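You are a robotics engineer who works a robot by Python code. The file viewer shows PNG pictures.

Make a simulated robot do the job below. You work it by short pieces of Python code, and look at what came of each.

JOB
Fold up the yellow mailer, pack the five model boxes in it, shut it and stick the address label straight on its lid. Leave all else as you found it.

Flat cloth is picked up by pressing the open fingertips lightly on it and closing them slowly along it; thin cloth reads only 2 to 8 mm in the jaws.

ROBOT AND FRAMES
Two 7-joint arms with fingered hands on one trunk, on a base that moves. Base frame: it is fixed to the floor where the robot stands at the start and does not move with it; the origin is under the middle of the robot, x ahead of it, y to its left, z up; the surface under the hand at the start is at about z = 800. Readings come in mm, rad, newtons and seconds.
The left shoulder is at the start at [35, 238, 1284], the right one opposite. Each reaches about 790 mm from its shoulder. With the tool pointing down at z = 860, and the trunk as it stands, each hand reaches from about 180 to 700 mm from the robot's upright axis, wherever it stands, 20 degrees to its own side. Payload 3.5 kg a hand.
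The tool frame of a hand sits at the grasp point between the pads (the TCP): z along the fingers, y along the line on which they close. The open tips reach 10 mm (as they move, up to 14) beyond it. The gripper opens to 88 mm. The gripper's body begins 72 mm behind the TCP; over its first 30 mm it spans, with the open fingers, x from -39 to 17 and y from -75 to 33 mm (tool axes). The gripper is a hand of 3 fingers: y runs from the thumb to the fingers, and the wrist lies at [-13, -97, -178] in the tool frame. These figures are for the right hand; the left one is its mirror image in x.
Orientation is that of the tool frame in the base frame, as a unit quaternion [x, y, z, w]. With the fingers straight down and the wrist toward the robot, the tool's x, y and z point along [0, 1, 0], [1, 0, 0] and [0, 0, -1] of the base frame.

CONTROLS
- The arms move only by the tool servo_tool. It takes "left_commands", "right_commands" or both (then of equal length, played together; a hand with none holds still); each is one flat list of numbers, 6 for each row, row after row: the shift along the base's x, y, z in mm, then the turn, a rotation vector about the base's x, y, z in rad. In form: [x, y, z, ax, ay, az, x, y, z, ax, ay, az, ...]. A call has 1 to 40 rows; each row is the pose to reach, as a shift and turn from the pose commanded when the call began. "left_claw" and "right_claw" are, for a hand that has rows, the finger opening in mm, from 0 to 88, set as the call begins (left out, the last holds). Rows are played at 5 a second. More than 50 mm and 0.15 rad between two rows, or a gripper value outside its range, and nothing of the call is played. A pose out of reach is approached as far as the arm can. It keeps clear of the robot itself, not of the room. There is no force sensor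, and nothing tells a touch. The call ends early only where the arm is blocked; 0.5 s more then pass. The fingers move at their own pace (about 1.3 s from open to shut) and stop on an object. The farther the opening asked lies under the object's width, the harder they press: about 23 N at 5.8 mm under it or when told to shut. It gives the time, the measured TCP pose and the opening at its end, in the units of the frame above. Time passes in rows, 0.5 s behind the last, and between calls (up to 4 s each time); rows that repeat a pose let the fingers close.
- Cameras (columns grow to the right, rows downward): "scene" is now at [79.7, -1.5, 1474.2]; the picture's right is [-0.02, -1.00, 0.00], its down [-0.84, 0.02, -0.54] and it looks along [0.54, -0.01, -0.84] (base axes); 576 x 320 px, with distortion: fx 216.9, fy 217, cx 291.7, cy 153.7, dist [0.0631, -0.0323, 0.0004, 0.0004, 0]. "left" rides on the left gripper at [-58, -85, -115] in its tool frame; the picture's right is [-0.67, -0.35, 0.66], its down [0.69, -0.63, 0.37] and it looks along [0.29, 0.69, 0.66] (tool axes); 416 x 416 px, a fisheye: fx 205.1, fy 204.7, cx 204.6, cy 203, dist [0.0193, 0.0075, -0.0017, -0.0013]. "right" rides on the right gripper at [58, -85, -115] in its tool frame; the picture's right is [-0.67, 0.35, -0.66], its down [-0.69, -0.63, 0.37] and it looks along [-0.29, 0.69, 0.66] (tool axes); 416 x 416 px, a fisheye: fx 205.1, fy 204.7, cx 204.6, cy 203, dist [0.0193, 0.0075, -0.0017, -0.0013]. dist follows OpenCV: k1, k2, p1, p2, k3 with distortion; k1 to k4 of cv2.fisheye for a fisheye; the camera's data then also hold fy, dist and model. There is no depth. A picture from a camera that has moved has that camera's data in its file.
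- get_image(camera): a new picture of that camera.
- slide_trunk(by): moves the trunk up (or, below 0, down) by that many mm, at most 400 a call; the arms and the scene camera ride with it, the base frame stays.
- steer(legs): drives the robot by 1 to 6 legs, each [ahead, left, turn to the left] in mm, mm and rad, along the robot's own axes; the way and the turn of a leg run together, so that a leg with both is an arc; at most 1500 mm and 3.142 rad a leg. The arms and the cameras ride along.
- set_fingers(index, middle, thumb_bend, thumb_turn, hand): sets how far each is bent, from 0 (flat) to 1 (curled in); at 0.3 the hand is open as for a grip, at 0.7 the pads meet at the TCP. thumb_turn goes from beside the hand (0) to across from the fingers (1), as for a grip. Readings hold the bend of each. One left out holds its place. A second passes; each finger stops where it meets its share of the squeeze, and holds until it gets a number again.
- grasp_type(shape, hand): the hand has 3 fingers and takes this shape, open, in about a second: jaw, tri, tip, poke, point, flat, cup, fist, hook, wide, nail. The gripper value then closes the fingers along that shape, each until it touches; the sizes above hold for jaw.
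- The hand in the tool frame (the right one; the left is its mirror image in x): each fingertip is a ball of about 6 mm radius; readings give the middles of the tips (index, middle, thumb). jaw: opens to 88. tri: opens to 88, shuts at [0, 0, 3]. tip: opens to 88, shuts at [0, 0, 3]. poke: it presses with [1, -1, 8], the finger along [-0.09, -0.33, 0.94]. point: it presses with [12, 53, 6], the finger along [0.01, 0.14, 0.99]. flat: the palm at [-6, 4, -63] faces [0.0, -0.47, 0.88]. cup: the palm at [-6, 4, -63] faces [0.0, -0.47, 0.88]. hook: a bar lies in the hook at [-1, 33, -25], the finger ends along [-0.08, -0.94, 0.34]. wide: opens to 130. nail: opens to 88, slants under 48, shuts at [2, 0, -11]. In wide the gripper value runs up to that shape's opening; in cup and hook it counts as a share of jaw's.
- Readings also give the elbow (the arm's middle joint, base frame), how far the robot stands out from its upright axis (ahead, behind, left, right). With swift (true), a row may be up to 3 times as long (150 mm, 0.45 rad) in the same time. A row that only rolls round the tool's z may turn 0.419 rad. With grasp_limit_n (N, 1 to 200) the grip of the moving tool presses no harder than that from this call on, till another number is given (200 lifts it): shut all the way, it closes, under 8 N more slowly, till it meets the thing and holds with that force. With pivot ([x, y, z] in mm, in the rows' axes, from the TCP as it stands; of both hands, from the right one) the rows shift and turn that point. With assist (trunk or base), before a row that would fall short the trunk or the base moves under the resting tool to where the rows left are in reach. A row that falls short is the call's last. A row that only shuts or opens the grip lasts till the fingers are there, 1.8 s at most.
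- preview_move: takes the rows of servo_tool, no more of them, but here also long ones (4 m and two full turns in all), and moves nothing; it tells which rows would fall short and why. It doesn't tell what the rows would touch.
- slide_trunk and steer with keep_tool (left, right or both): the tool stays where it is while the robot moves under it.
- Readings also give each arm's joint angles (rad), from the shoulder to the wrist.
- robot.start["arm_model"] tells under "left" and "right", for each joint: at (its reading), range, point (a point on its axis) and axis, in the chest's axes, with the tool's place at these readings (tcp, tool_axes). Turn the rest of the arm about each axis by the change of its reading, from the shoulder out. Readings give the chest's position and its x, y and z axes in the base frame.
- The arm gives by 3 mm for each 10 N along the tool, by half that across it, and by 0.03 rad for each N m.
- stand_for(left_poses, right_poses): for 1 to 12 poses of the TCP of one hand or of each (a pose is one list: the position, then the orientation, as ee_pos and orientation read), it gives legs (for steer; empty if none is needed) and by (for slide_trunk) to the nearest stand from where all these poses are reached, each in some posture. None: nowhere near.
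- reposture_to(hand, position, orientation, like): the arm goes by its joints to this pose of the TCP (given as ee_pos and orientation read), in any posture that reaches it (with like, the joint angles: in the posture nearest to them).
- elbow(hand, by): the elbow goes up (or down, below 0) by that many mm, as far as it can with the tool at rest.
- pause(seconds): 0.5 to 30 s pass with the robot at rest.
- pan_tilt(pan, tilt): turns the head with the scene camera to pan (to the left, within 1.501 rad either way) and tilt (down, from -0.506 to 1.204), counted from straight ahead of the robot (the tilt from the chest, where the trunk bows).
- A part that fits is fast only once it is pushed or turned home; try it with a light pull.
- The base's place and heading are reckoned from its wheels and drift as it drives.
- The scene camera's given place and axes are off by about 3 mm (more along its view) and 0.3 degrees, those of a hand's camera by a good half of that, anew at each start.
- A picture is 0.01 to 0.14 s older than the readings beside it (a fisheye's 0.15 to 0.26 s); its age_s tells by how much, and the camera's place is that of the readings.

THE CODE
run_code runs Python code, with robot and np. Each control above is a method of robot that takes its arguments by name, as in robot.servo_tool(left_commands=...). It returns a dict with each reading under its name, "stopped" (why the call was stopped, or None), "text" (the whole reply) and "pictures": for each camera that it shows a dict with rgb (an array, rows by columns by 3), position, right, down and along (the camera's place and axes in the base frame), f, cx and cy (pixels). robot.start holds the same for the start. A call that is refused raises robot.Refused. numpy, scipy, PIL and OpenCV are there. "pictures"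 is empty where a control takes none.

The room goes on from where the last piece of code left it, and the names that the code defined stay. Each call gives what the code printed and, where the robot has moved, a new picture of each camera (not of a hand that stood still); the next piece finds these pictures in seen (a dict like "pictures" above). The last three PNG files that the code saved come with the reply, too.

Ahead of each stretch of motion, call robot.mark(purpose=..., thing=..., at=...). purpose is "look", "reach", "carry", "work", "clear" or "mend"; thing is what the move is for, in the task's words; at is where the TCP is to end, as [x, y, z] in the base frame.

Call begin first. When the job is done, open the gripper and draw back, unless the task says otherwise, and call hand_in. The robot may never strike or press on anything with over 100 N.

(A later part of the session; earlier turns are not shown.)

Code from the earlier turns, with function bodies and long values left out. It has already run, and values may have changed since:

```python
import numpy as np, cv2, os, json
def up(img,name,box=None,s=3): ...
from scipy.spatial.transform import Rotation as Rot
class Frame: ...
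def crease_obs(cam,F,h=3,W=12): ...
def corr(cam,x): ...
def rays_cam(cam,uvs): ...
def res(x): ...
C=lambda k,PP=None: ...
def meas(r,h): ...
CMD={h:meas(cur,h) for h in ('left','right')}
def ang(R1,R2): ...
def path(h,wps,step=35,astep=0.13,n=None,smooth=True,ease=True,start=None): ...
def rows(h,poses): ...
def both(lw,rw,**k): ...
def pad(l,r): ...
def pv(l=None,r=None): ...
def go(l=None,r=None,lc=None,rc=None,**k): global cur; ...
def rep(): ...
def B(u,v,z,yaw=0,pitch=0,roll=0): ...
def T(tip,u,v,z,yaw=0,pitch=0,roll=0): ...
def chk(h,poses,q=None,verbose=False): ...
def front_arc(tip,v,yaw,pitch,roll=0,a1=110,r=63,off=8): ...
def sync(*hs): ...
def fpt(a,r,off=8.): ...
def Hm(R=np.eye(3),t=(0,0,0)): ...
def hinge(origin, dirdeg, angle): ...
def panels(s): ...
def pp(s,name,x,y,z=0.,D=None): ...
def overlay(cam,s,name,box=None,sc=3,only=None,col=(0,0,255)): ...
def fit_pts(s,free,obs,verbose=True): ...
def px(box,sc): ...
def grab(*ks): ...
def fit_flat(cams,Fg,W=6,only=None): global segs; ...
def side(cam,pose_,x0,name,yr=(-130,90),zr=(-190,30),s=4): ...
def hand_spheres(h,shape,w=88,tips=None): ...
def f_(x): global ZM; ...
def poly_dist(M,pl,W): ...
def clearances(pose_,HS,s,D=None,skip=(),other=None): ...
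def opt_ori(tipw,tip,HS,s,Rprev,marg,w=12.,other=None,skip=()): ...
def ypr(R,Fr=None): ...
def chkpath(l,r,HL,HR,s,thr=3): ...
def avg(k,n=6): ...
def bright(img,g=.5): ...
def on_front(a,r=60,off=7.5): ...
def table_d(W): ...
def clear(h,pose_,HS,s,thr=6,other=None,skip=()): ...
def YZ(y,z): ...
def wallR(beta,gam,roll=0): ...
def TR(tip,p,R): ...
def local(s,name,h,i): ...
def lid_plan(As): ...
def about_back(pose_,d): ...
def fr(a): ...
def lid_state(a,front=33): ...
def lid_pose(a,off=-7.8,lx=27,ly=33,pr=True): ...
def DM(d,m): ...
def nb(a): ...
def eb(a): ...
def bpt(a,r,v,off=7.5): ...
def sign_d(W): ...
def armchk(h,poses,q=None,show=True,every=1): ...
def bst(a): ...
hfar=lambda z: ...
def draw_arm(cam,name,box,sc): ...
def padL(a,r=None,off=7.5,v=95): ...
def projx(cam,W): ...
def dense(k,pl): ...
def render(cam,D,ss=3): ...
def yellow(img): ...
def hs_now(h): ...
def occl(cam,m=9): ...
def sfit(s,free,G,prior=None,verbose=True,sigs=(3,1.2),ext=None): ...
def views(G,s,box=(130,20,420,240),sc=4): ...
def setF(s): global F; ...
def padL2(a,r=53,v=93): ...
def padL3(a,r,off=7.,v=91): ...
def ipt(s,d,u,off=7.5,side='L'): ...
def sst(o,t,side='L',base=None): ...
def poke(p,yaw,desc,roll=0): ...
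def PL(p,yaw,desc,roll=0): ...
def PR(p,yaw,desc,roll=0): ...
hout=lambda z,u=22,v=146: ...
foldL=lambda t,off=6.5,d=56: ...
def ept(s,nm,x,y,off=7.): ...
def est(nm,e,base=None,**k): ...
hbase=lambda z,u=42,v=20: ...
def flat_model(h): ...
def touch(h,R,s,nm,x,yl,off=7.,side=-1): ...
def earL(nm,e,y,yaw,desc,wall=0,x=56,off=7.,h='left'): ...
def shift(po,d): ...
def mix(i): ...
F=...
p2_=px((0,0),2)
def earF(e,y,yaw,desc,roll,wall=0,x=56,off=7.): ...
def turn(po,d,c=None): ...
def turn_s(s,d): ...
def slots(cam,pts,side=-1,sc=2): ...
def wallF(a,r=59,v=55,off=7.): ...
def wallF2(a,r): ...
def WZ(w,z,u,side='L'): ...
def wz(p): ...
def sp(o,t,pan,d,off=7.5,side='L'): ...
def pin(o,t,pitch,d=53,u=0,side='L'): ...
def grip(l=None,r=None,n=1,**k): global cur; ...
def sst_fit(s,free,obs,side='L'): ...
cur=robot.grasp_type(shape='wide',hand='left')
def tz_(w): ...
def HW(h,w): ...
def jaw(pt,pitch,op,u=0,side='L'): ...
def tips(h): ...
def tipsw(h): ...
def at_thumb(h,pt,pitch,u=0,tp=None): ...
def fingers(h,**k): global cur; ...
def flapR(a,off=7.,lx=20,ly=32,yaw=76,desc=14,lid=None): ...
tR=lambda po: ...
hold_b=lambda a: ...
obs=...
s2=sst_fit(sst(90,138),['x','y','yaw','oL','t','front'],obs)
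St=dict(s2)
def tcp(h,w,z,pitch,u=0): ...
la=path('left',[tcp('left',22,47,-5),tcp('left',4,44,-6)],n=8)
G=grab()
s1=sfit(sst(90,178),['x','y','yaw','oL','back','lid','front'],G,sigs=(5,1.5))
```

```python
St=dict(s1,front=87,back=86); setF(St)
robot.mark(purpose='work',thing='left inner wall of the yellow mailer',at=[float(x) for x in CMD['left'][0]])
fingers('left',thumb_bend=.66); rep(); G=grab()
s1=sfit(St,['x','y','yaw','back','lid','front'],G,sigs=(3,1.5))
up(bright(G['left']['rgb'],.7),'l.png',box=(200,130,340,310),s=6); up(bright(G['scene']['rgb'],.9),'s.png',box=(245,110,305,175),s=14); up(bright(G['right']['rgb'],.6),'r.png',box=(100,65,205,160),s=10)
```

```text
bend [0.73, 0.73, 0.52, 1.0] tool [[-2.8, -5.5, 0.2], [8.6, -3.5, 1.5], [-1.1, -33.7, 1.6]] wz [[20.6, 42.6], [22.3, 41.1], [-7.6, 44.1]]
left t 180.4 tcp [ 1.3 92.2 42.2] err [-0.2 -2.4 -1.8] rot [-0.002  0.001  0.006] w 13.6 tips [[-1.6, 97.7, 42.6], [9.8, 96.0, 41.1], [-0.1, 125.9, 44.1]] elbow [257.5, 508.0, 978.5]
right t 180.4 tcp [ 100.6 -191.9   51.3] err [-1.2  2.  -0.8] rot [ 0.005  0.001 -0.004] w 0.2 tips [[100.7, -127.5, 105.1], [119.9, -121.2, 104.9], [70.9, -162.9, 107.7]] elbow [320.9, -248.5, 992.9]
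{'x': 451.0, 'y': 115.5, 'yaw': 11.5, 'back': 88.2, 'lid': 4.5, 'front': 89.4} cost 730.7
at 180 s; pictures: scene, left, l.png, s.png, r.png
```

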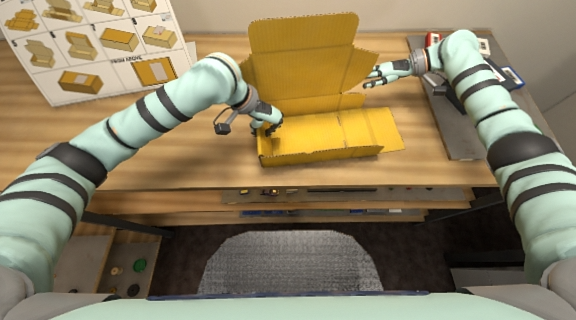

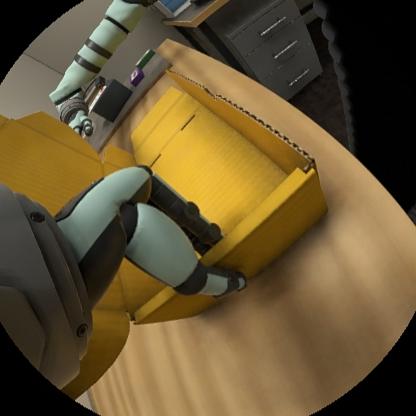

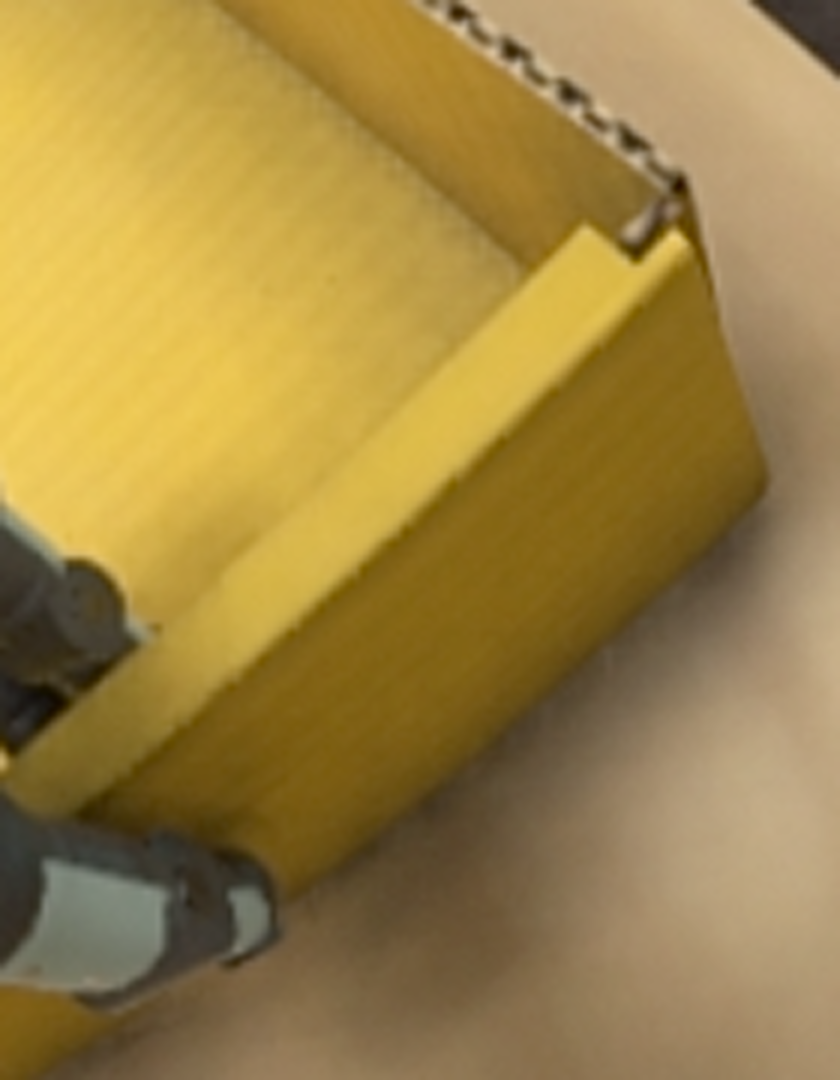

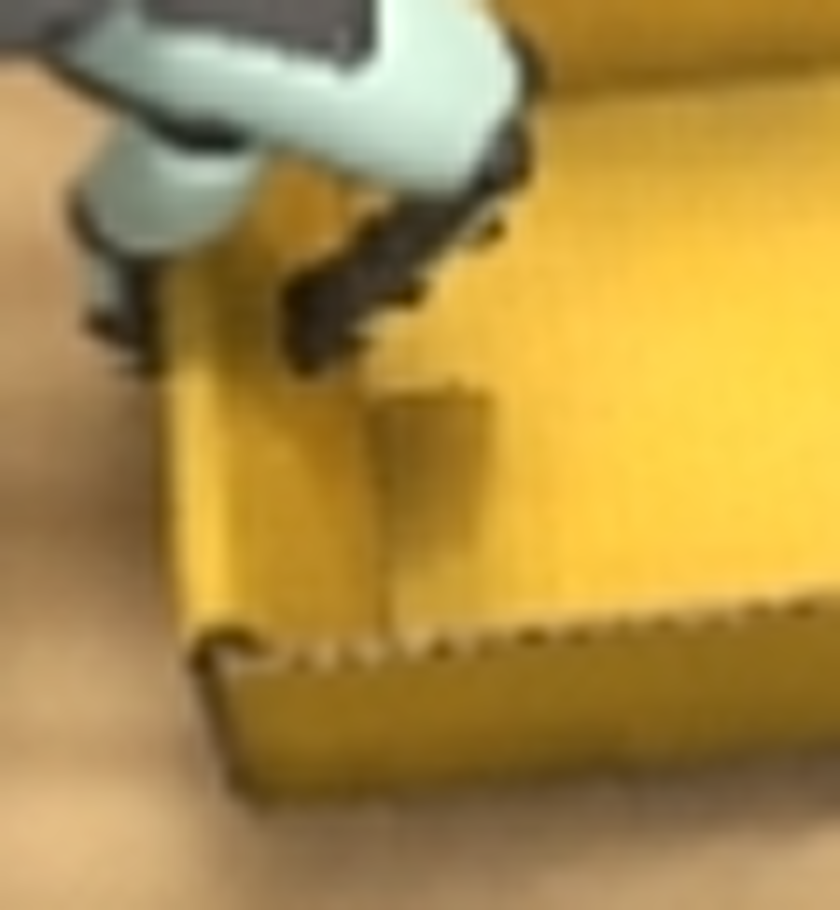

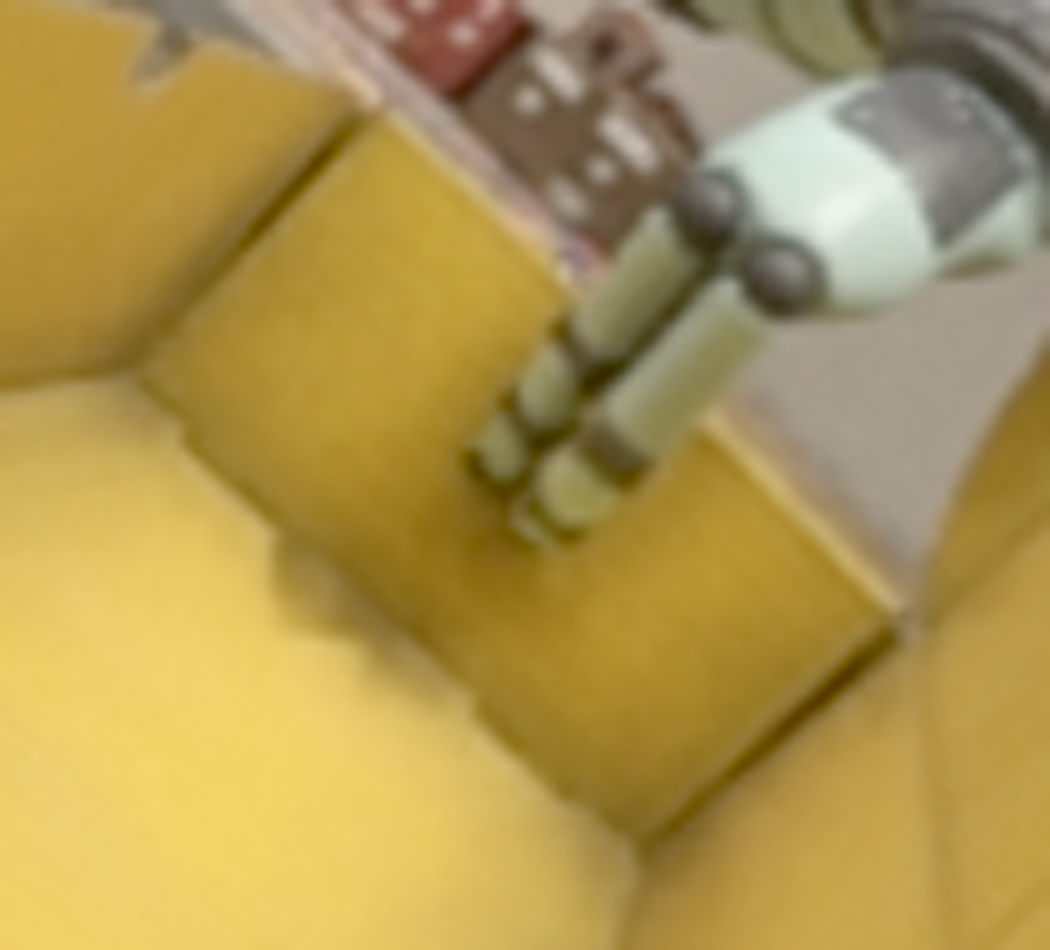

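```python
St.update(x=451.0,y=115.0); setF(St)
def about(po,pt,deg,axis):
    Rw=Rot.from_rotvec(F.R@np.array(axis,float)*np.radians(deg)).as_matrix(); c=F.w(pt); return (c+Rw@(po[0]-c),Rw@po[1])
p,R=meas(cur,'left'); thw=F.l(p+R@tips('left')[2]); print(thw)
tgt=about(CMD['left'],thw,-11,[1,0,0]); print(ypr(tgt[1]),F.l(tgt[0]+tgt[1]@tips('left')[0]))
la=path('left',[tgt],n=4,ease=False)
robot.mark(purpose='work',thing='left inner wall of the yellow mailer',at=[float(x) for x in tgt[0]])
go(la); print(tipsw('left').tolist(),cur['left_bend'],cur['left_fingertips']); G=grab()
up(bright(G['left']['rgb'],.7),'l.png',box=(200,130,340,310),s=6); up(bright(G['scene']['rgb'],.9),'s.png',box=(245,110,305,175),s=14); up(bright(G['right']['rgb'],.6),'r.png',box=(100,65,205,160),s=10)
```

```text
[ -0.40796988 123.08316811  44.06699957]
[-90.   5.  -0.] [-1.61809326 97.82684942 49.29111671]
left t 181.7 tcp [ 2.2 90.8 49. ] err [ 1.  -1.6 -1. ] rot [0.009 0.002 0.002] w 12.0 tips [[-3.7, 94.6, 47.0], [11.4, 93.5, 46.3], [0.9, 121.4, 45.9]] elbow [227.8, 518.8, 960.6]
right t 181.7 tcp [ 100.4 -194.7   51.2] err [-1.1  2.  -0.9] rot [ 0.005  0.001 -0.004] w 0.2 tips [[100.5, -130.3, 105.0], [119.7, -124.1, 104.8], [70.7, -165.8, 107.6]] elbow [320.9, -248.5, 992.9]
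[[23.7, 47.0], [24.8, 46.3], [-3.1, 45.9]] [0.72, 0.73, 0.5, 0.99] [[-5.8, -4.0, 1.7], [9.3, -2.9, 2.5], [-1.1, -30.8, 0.7]]
at 182 s; pictures: scene, left, l.png, s.png, r.png
```

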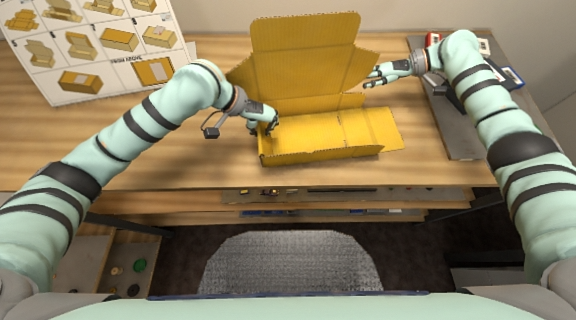

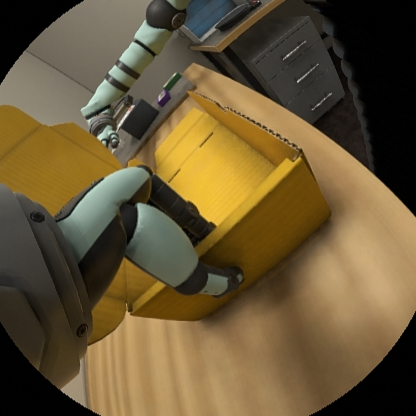

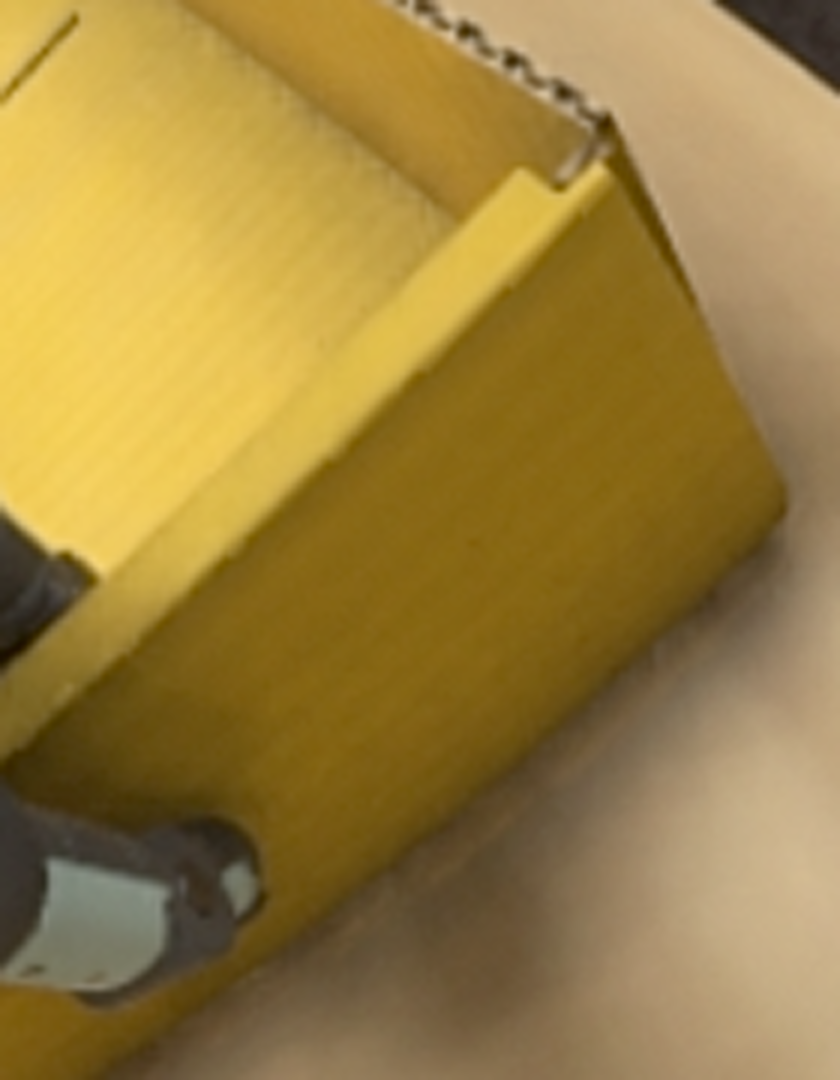

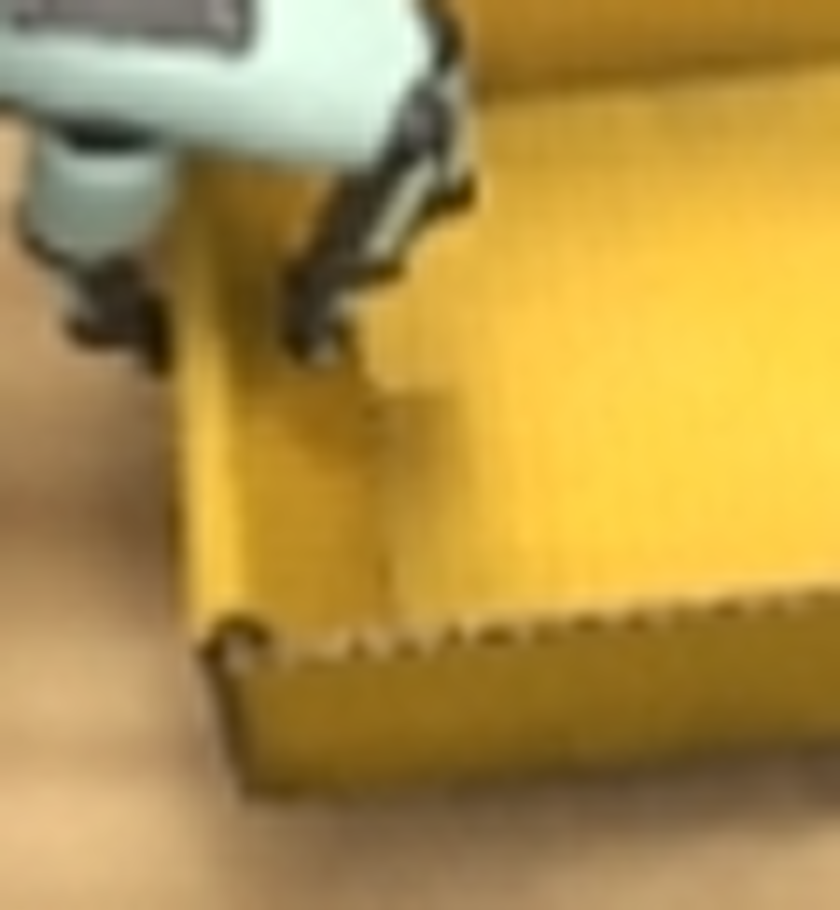

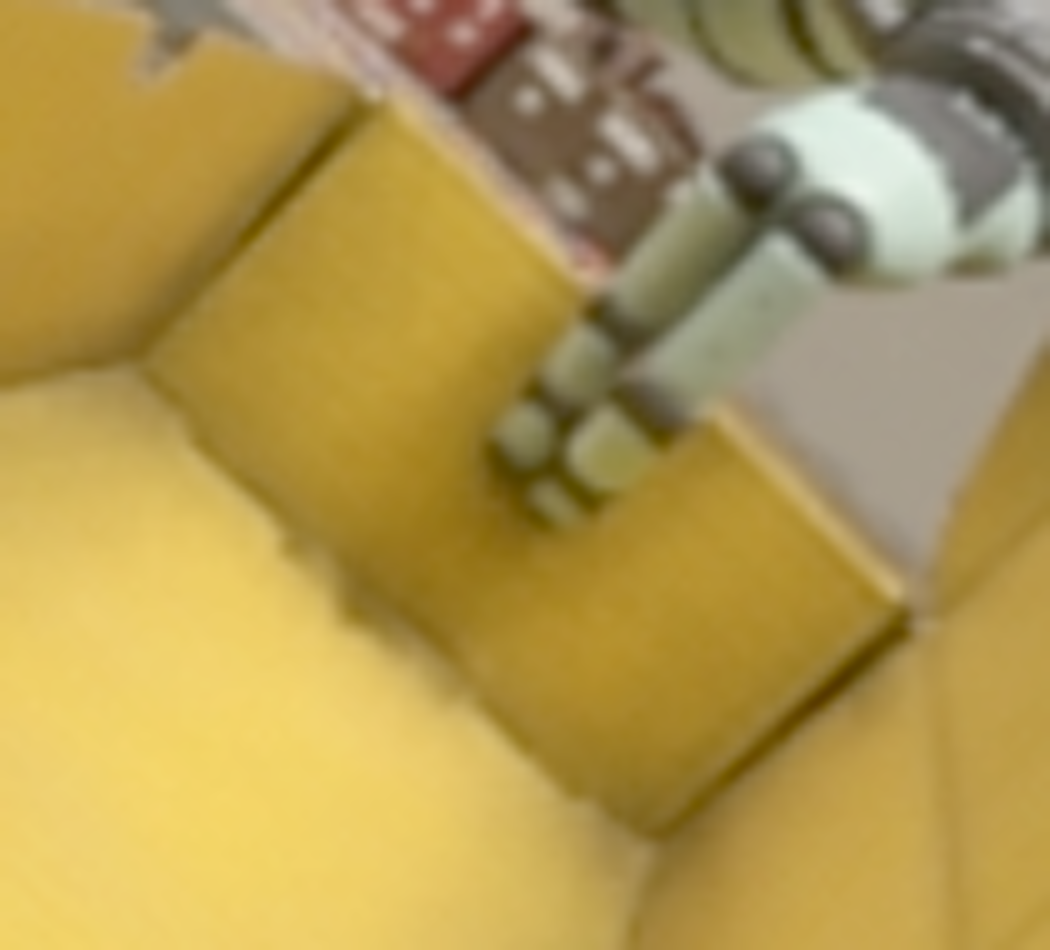

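```python
import inspect
G=grab(); rep()
from PIL import Image
for k,n in (('left','l.png'),('right','r.png')):
    Image.fromarray(G[k]['rgb']).resize((1040,1040),Image.BICUBIC).save(n)
im=Image.fromarray(G['scene']['rgb']).crop((130,20,420,240)).resize((1160,880),Image.BICUBIC); im.save('s.png')
print(cur['text'])
```

```text
left t 181.7 tcp [ 2.2 90.8 49. ] err [ 1.  -1.6 -1. ] rot [0.009 0.002 0.002] w 12.0 tips [[-3.7, 94.6, 47.0], [11.4, 93.5, 46.3], [0.9, 121.4, 45.9]] elbow [227.8, 518.8, 960.6]
right t 181.7 tcp [ 100.4 -194.7   51.2] err [-1.1  2.  -0.9] rot [ 0.005  0.001 -0.004] w 0.2 tips [[100.5, -130.3, 105.0], [119.7, -124.1, 104.8], [70.7, -165.8, 107.6]] elbow [320.9, -248.5, 992.9]
clock: 181.7
left_ee_pos: [435.0, 204.4, 849.0]
left_orientation: [0.994, 0.102, 0.003, 0.039]
left_grip_width: 12.0
left_shape: fingers
left_bend: [0.72, 0.73, 0.5, 0.99]
left_fingertips: [[-5.8, -4.0, 1.7], [9.3, -2.9, 2.5], [-1.1, -30.8, 0.7]]
left_joint angles: [0.766, 0.674, -0.677, 1.885, 1.676, -1.414, -0.086]
left_elbow: [227.8, 518.8, 960.6]
right_ee_pos: [588.2, -55.8, 851.2]
right_orientation: [-0.027, 0.974, 0.226, -0.007]
right_grip_width: 0.2
right_shape: flat
right_bend: [0.0, 0.0, 0.7, 0.0]
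right_fingertips: [[9.3, 80.9, -20.2], [-8.8, 88.9, -16.1], [33.6, 46.7, -39.9]]
right_joint angles: [0.876, 0.717, -0.398, 0.942, 2.498, -1.744, -0.993]
right_elbow: [320.9, -248.5, 992.9]
left joints allow a turn about the tool's z of: [4.014, -2.094]
trunk travel left (down, up): [-223.0, 232.0]
robot x, y, heading: [6.3, 111.5, 0.091]
stands out: [627.0, 248.0, 457.0, 467.0]
chest position: [24.0, 113.3, 1144.5]
chest axes: [[0.985, 0.0915, -0.146], [-0.0925, 0.9957, 0.0004], [0.1454, 0.0131, 0.9893]]
head pan, tilt: [-0.019, 0.965]
at 182 s; pictures: l.png, r.png, s.png
```

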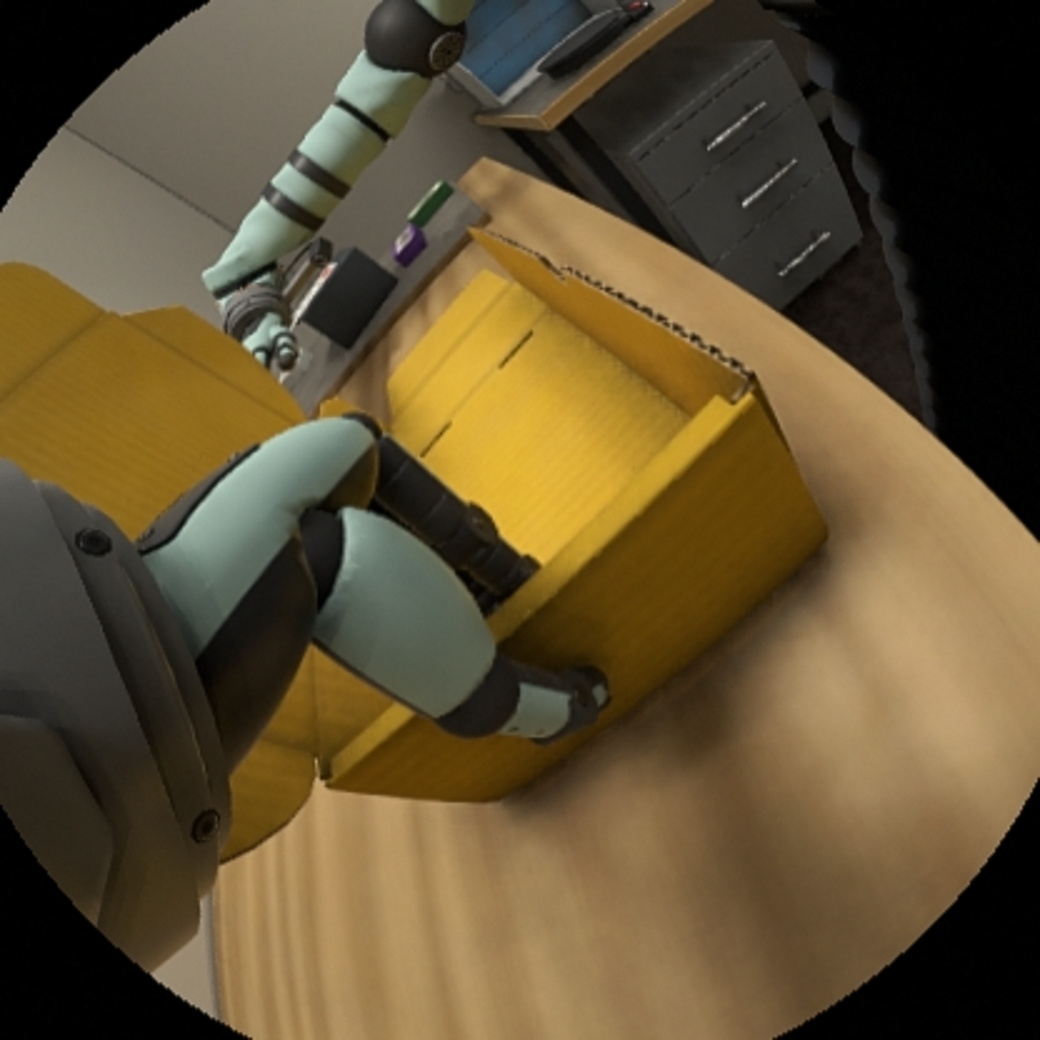

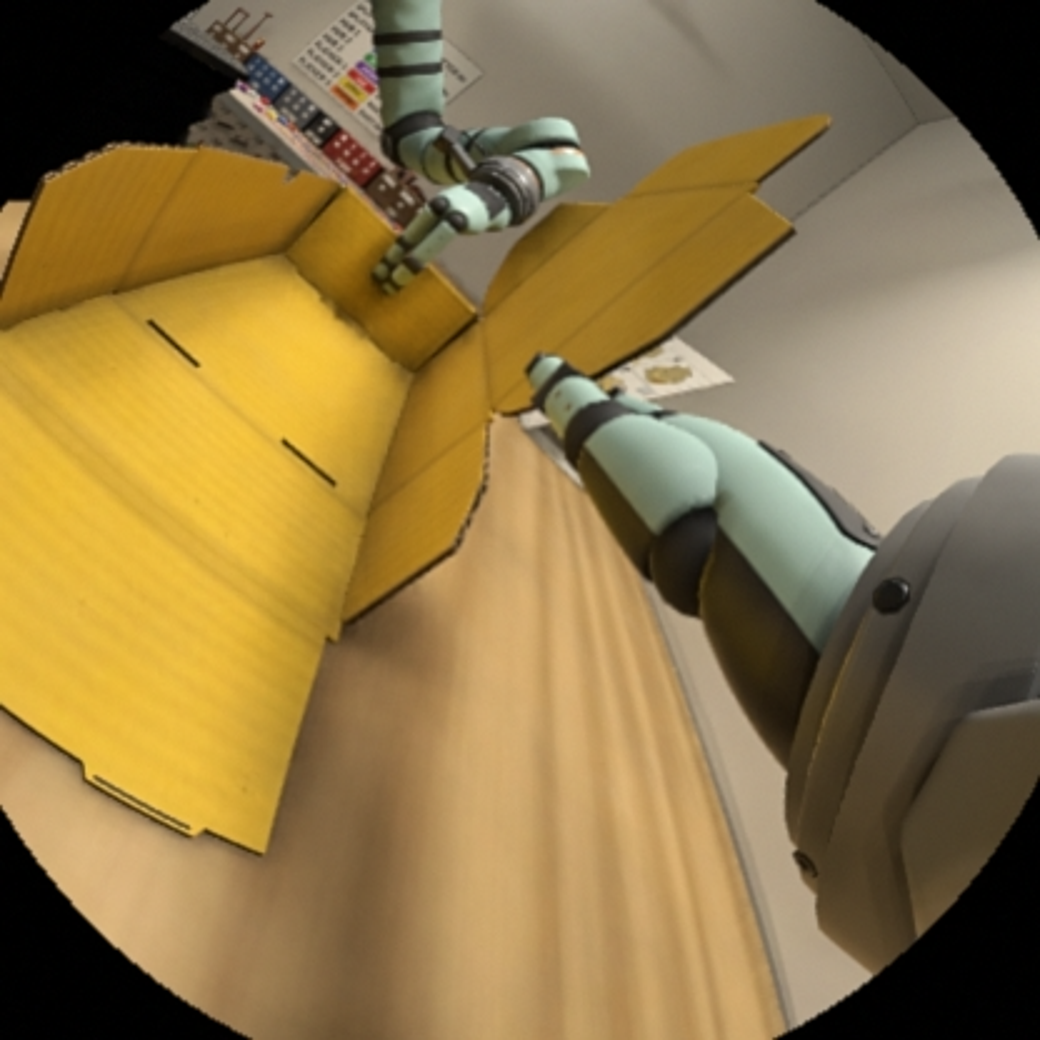

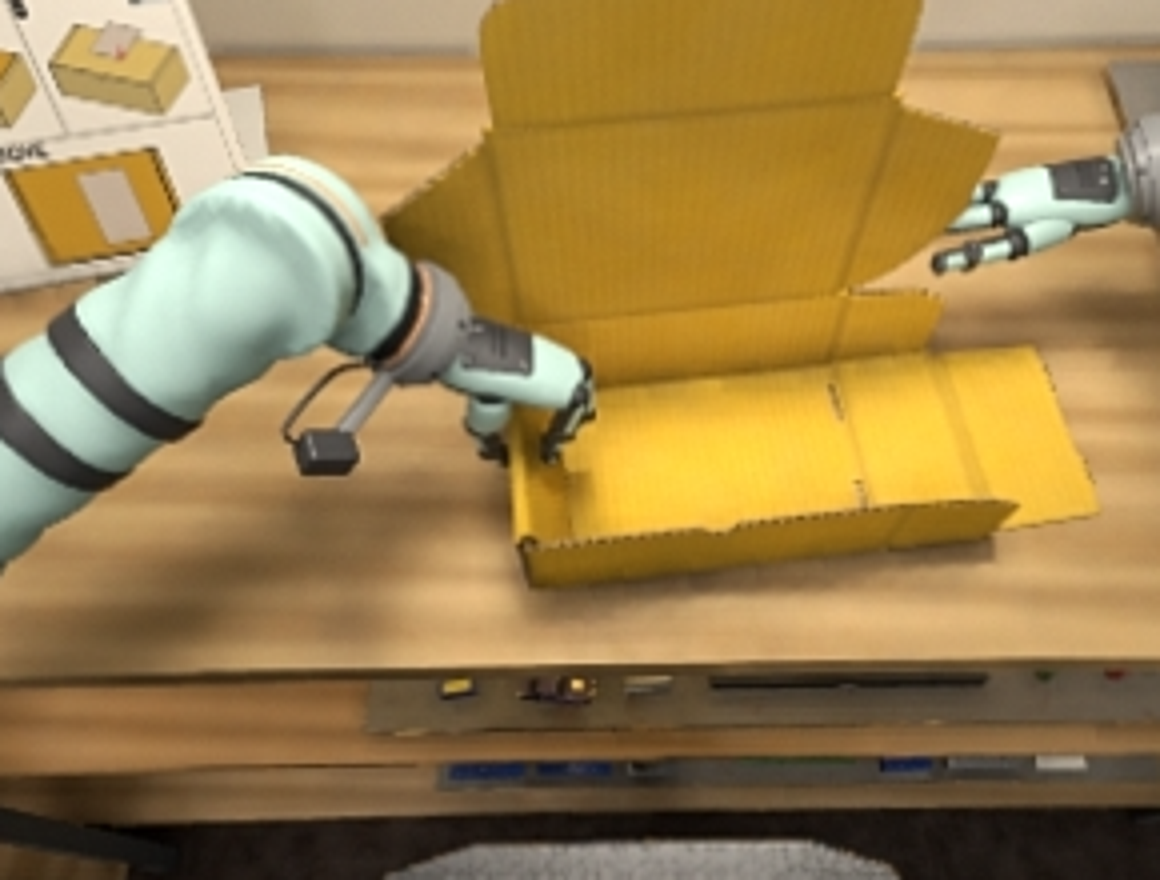

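```python
up(G['right']['rgb'],'r.png',(100,60,210,165),10)
up(G['scene']['rgb'],'s.png',(245,105,300,175),14)
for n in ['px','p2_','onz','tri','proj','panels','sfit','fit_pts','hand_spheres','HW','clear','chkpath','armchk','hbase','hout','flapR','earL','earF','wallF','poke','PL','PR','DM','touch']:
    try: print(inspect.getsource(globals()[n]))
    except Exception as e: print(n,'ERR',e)
```

```text
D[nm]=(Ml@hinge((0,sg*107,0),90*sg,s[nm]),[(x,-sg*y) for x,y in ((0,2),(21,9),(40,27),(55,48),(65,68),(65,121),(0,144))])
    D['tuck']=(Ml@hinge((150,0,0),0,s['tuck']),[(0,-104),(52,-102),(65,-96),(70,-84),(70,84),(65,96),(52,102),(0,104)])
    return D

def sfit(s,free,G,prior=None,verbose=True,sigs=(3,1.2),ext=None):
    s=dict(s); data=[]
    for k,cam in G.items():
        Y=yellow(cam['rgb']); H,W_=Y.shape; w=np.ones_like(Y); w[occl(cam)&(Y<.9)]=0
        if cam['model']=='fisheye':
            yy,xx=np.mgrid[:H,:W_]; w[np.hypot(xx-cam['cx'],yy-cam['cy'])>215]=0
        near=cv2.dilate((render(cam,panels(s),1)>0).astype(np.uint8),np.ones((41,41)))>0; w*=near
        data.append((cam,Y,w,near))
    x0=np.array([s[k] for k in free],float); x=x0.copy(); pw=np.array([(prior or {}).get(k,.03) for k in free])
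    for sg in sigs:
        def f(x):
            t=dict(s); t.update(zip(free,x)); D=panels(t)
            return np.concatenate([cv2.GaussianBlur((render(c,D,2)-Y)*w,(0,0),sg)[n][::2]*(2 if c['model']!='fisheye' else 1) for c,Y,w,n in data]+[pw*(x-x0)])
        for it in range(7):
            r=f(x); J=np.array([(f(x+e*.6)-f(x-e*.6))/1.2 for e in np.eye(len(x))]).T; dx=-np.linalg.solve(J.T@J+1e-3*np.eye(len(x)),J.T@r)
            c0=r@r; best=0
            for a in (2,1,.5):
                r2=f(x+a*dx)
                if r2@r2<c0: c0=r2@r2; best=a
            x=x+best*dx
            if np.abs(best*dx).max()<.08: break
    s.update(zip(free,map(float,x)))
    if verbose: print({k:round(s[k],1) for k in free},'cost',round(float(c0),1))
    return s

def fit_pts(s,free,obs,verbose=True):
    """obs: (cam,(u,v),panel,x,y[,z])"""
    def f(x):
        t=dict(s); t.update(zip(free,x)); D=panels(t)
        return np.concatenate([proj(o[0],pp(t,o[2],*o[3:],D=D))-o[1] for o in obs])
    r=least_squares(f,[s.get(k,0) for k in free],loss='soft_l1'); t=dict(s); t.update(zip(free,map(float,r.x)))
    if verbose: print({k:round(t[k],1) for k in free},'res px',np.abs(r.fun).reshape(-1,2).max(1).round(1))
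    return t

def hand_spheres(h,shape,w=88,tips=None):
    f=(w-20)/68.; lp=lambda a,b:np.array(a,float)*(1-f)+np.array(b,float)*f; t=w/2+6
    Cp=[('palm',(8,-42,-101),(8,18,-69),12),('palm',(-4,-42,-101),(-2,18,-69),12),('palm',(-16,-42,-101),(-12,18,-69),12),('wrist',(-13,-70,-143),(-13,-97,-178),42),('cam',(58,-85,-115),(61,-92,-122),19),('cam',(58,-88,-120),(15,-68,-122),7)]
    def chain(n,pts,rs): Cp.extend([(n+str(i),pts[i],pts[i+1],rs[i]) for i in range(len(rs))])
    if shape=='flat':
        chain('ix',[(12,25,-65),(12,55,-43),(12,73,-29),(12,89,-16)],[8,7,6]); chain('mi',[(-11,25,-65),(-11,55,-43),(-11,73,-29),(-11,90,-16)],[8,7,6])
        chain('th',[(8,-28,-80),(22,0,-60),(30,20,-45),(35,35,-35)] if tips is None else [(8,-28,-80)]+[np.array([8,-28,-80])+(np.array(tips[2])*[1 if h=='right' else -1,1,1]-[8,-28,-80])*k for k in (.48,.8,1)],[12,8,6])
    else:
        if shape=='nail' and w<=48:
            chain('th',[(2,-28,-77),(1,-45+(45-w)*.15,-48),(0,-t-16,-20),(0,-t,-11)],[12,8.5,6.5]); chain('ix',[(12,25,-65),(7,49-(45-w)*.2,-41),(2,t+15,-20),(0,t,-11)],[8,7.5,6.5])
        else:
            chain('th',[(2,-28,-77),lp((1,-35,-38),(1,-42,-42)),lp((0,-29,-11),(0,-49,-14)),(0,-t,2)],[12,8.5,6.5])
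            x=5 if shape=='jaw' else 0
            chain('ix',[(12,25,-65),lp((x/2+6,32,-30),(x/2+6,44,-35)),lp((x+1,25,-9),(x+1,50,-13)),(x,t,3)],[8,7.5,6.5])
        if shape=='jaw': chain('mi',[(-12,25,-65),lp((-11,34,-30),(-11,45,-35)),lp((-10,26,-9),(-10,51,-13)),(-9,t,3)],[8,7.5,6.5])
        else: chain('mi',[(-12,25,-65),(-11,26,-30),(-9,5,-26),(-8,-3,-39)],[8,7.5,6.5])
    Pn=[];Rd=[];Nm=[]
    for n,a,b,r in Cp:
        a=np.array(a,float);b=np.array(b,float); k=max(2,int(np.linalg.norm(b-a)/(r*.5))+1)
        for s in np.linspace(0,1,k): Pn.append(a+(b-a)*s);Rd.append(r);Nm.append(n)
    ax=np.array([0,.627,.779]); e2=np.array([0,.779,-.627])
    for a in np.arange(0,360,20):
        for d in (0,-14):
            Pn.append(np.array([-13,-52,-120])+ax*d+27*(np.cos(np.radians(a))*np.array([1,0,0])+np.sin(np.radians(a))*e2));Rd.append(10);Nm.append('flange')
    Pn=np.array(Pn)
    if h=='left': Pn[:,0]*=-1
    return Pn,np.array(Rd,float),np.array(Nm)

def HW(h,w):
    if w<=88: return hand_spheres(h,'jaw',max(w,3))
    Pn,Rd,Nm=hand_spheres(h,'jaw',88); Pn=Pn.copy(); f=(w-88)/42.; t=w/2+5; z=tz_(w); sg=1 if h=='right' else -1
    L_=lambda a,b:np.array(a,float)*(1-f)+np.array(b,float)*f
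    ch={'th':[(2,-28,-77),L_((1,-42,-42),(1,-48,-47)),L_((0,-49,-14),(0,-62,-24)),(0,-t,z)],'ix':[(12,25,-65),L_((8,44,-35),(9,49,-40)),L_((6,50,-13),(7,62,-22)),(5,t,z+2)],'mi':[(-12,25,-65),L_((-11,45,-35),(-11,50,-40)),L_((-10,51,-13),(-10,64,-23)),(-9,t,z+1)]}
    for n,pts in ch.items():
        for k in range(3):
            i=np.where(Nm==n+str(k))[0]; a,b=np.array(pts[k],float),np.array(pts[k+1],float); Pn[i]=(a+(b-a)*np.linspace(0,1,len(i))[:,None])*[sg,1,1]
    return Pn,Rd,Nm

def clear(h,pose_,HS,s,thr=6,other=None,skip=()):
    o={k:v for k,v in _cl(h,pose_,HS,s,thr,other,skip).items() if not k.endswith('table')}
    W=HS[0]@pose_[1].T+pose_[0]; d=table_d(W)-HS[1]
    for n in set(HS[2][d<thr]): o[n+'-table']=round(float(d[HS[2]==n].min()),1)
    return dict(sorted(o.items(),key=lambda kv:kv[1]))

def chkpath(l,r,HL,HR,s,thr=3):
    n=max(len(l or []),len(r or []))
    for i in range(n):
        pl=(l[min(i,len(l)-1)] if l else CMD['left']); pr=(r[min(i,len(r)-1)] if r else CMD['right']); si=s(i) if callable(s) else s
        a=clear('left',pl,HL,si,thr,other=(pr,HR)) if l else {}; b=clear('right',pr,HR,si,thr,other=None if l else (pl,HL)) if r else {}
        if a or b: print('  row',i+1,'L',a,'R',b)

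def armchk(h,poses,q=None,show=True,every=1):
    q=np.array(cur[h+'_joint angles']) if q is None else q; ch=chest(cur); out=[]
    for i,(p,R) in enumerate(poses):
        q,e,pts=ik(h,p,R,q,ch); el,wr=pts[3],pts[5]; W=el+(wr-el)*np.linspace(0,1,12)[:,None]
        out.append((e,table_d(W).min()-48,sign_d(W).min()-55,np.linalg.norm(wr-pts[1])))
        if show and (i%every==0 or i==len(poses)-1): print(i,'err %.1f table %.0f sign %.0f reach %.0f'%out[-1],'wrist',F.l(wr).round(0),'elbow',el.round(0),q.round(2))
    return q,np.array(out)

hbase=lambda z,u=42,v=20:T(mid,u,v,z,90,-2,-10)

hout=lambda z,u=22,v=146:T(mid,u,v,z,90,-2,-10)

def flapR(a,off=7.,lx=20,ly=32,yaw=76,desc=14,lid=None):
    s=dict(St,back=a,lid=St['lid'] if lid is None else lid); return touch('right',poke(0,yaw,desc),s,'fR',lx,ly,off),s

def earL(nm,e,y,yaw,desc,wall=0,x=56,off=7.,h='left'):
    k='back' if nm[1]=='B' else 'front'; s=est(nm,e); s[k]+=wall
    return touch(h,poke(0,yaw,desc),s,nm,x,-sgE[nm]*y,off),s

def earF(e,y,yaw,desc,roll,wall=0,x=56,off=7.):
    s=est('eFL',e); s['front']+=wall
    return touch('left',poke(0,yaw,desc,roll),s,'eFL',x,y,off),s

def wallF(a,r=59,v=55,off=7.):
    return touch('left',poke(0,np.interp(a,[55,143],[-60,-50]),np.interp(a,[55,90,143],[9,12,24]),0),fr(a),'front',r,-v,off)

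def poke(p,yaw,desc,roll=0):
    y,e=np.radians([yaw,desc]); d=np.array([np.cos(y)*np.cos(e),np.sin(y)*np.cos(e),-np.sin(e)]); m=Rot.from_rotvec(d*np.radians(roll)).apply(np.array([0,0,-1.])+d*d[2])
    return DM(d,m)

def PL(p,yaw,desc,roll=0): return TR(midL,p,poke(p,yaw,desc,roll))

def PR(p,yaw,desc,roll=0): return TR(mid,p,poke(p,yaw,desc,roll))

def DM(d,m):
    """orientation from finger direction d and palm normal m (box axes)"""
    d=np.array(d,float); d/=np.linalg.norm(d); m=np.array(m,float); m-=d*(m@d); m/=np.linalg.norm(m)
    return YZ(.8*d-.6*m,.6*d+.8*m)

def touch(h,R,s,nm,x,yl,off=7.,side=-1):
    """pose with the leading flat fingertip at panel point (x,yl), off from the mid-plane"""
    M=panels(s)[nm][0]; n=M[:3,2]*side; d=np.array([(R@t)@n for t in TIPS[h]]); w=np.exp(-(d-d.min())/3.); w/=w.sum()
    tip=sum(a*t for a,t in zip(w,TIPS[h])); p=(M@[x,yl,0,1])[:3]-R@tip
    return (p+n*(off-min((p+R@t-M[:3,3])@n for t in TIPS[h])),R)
at 182 s; pictures: r.png, s.png
```

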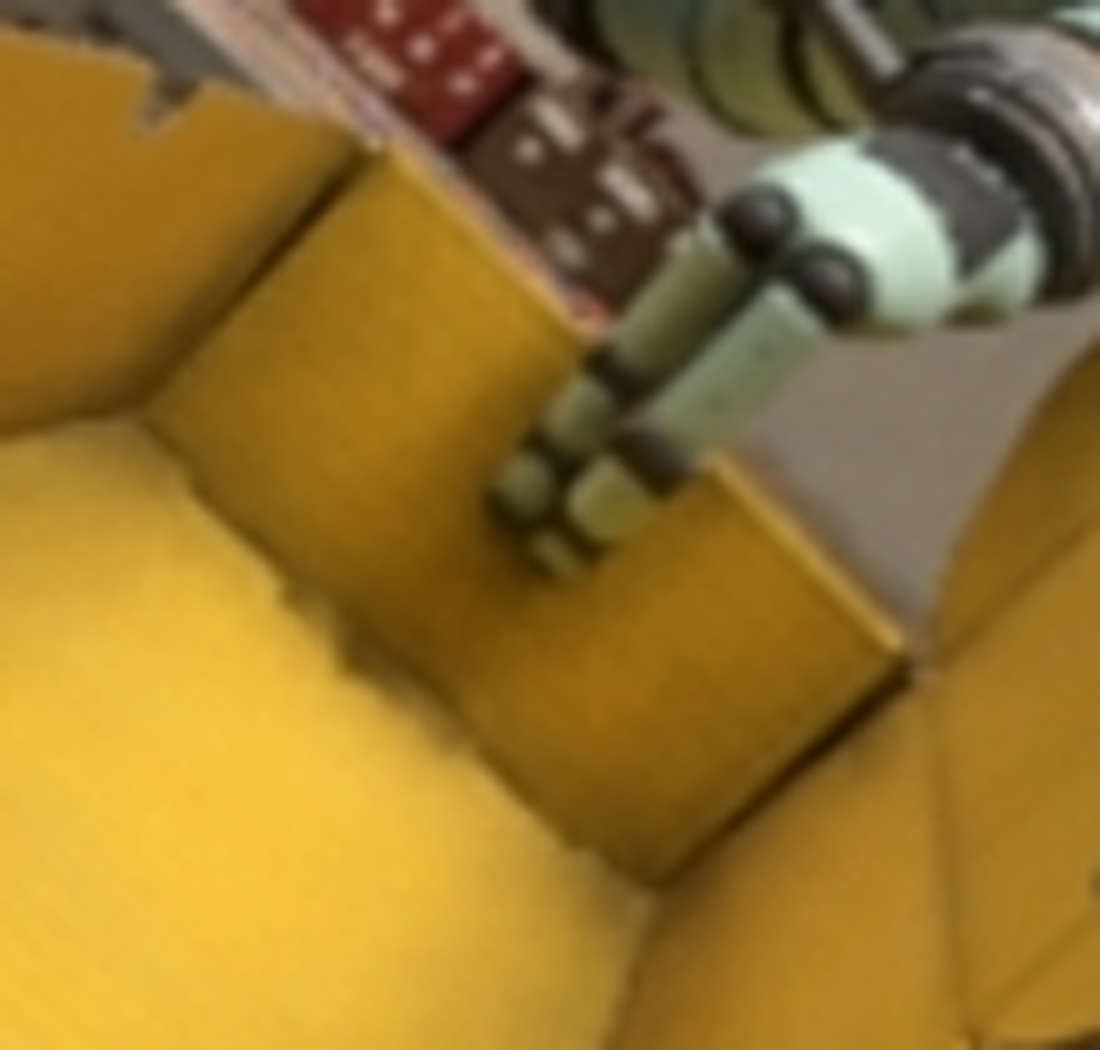

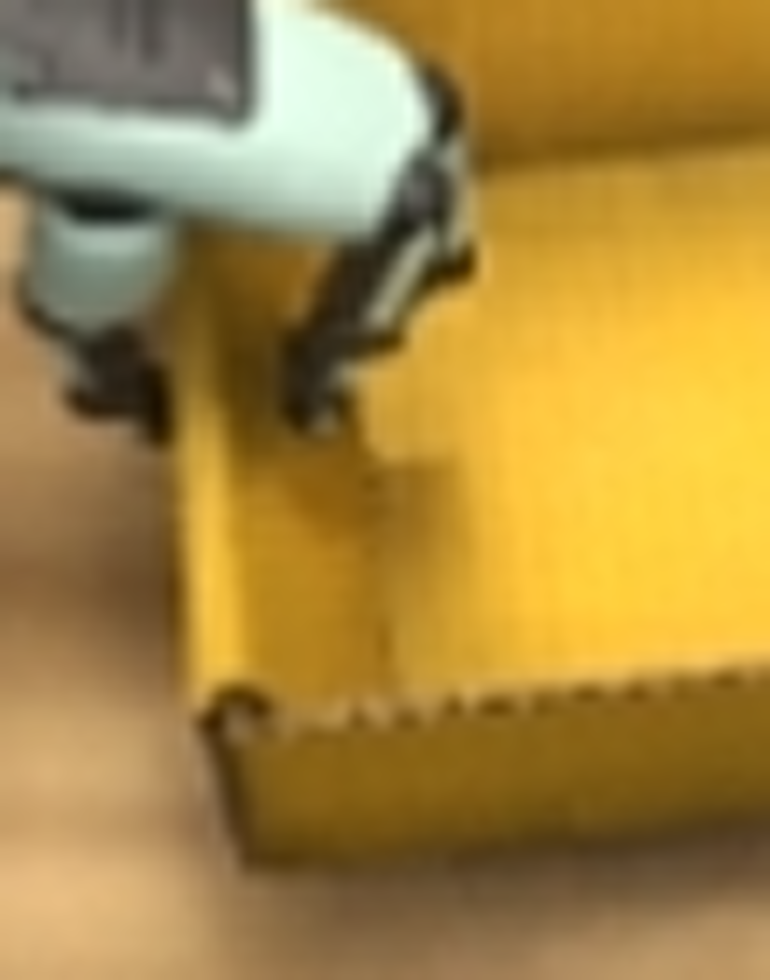

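```python
def txt(r=None):
    r=r or cur
    known=('clock','left_','right_','left joints','right joints','trunk travel','robot x','stands out','chest','head pan')
    for ln in r['text'].split('\n'):
        if not ln.startswith(known): print('TXT:',ln)
p0,R0=CMD['left']; tgt=tcp('left',15.0,18.5,0,1.5)
print(F.l(p0),F.l(tgt[0]))
robot.mark(purpose='work',thing='left inner wall of the yellow mailer: tabs into the slots',at=tgt[0].round(0).tolist())
fingers('left',index=0.6,middle=0.6); txt()
L=path('left',[tgt],step=10,astep=.05); pv(L)
go(L); txt(); print(tipsw('left'))
G=grab('right','scene'); up(G['right']['rgb'],'r1.png',(100,60,210,165),8)
```

```text
[ 1.18977877 92.36915727 49.96894491] [  1.5 103.3  18.5]
bend [0.6, 0.62, 0.5, 0.99] tool [[-3.1, 11.9, 5.0], [8.9, 13.3, 4.3], [-1.1, -30.8, 0.7]] wz [[39.5, 45.2], [40.8, 46.0], [-3.4, 46.3]]
preview: every row is in reach
left fingertips at the last pose, as now bent (base frame): [[421.0, 215.0, 813.0], [422.0, 201.0, 815.0], [461.0, 229.0, 814.0]]
left t 188.9 tcp [  1.7 101.3  17.5] err [ 0.2 -2.  -1. ] rot [ 0.006 -0.001  0.001] w 41.6 tips [[-24.4, 107.5, 13.1], [-9.8, 87.0, 13.4], [31.5, 108.6, 14.2]] elbow [313.9, 430.3, 1010.2]
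right t 188.9 tcp [ 100.4 -195.1   51.2] err [-1.   1.7 -0.9] rot [ 0.005  0.001 -0.004] w 0.2 tips [[100.5, -130.7, 105.0], [119.7, -124.4, 104.8], [71.7, -165.0, 107.7]] elbow [324.3, -252.7, 997.4]
[[10.8 13.1]
 [31.3 13.4]
 [ 9.7 14.2]]
at 189 s; pictures: scene, left, r1.png
```

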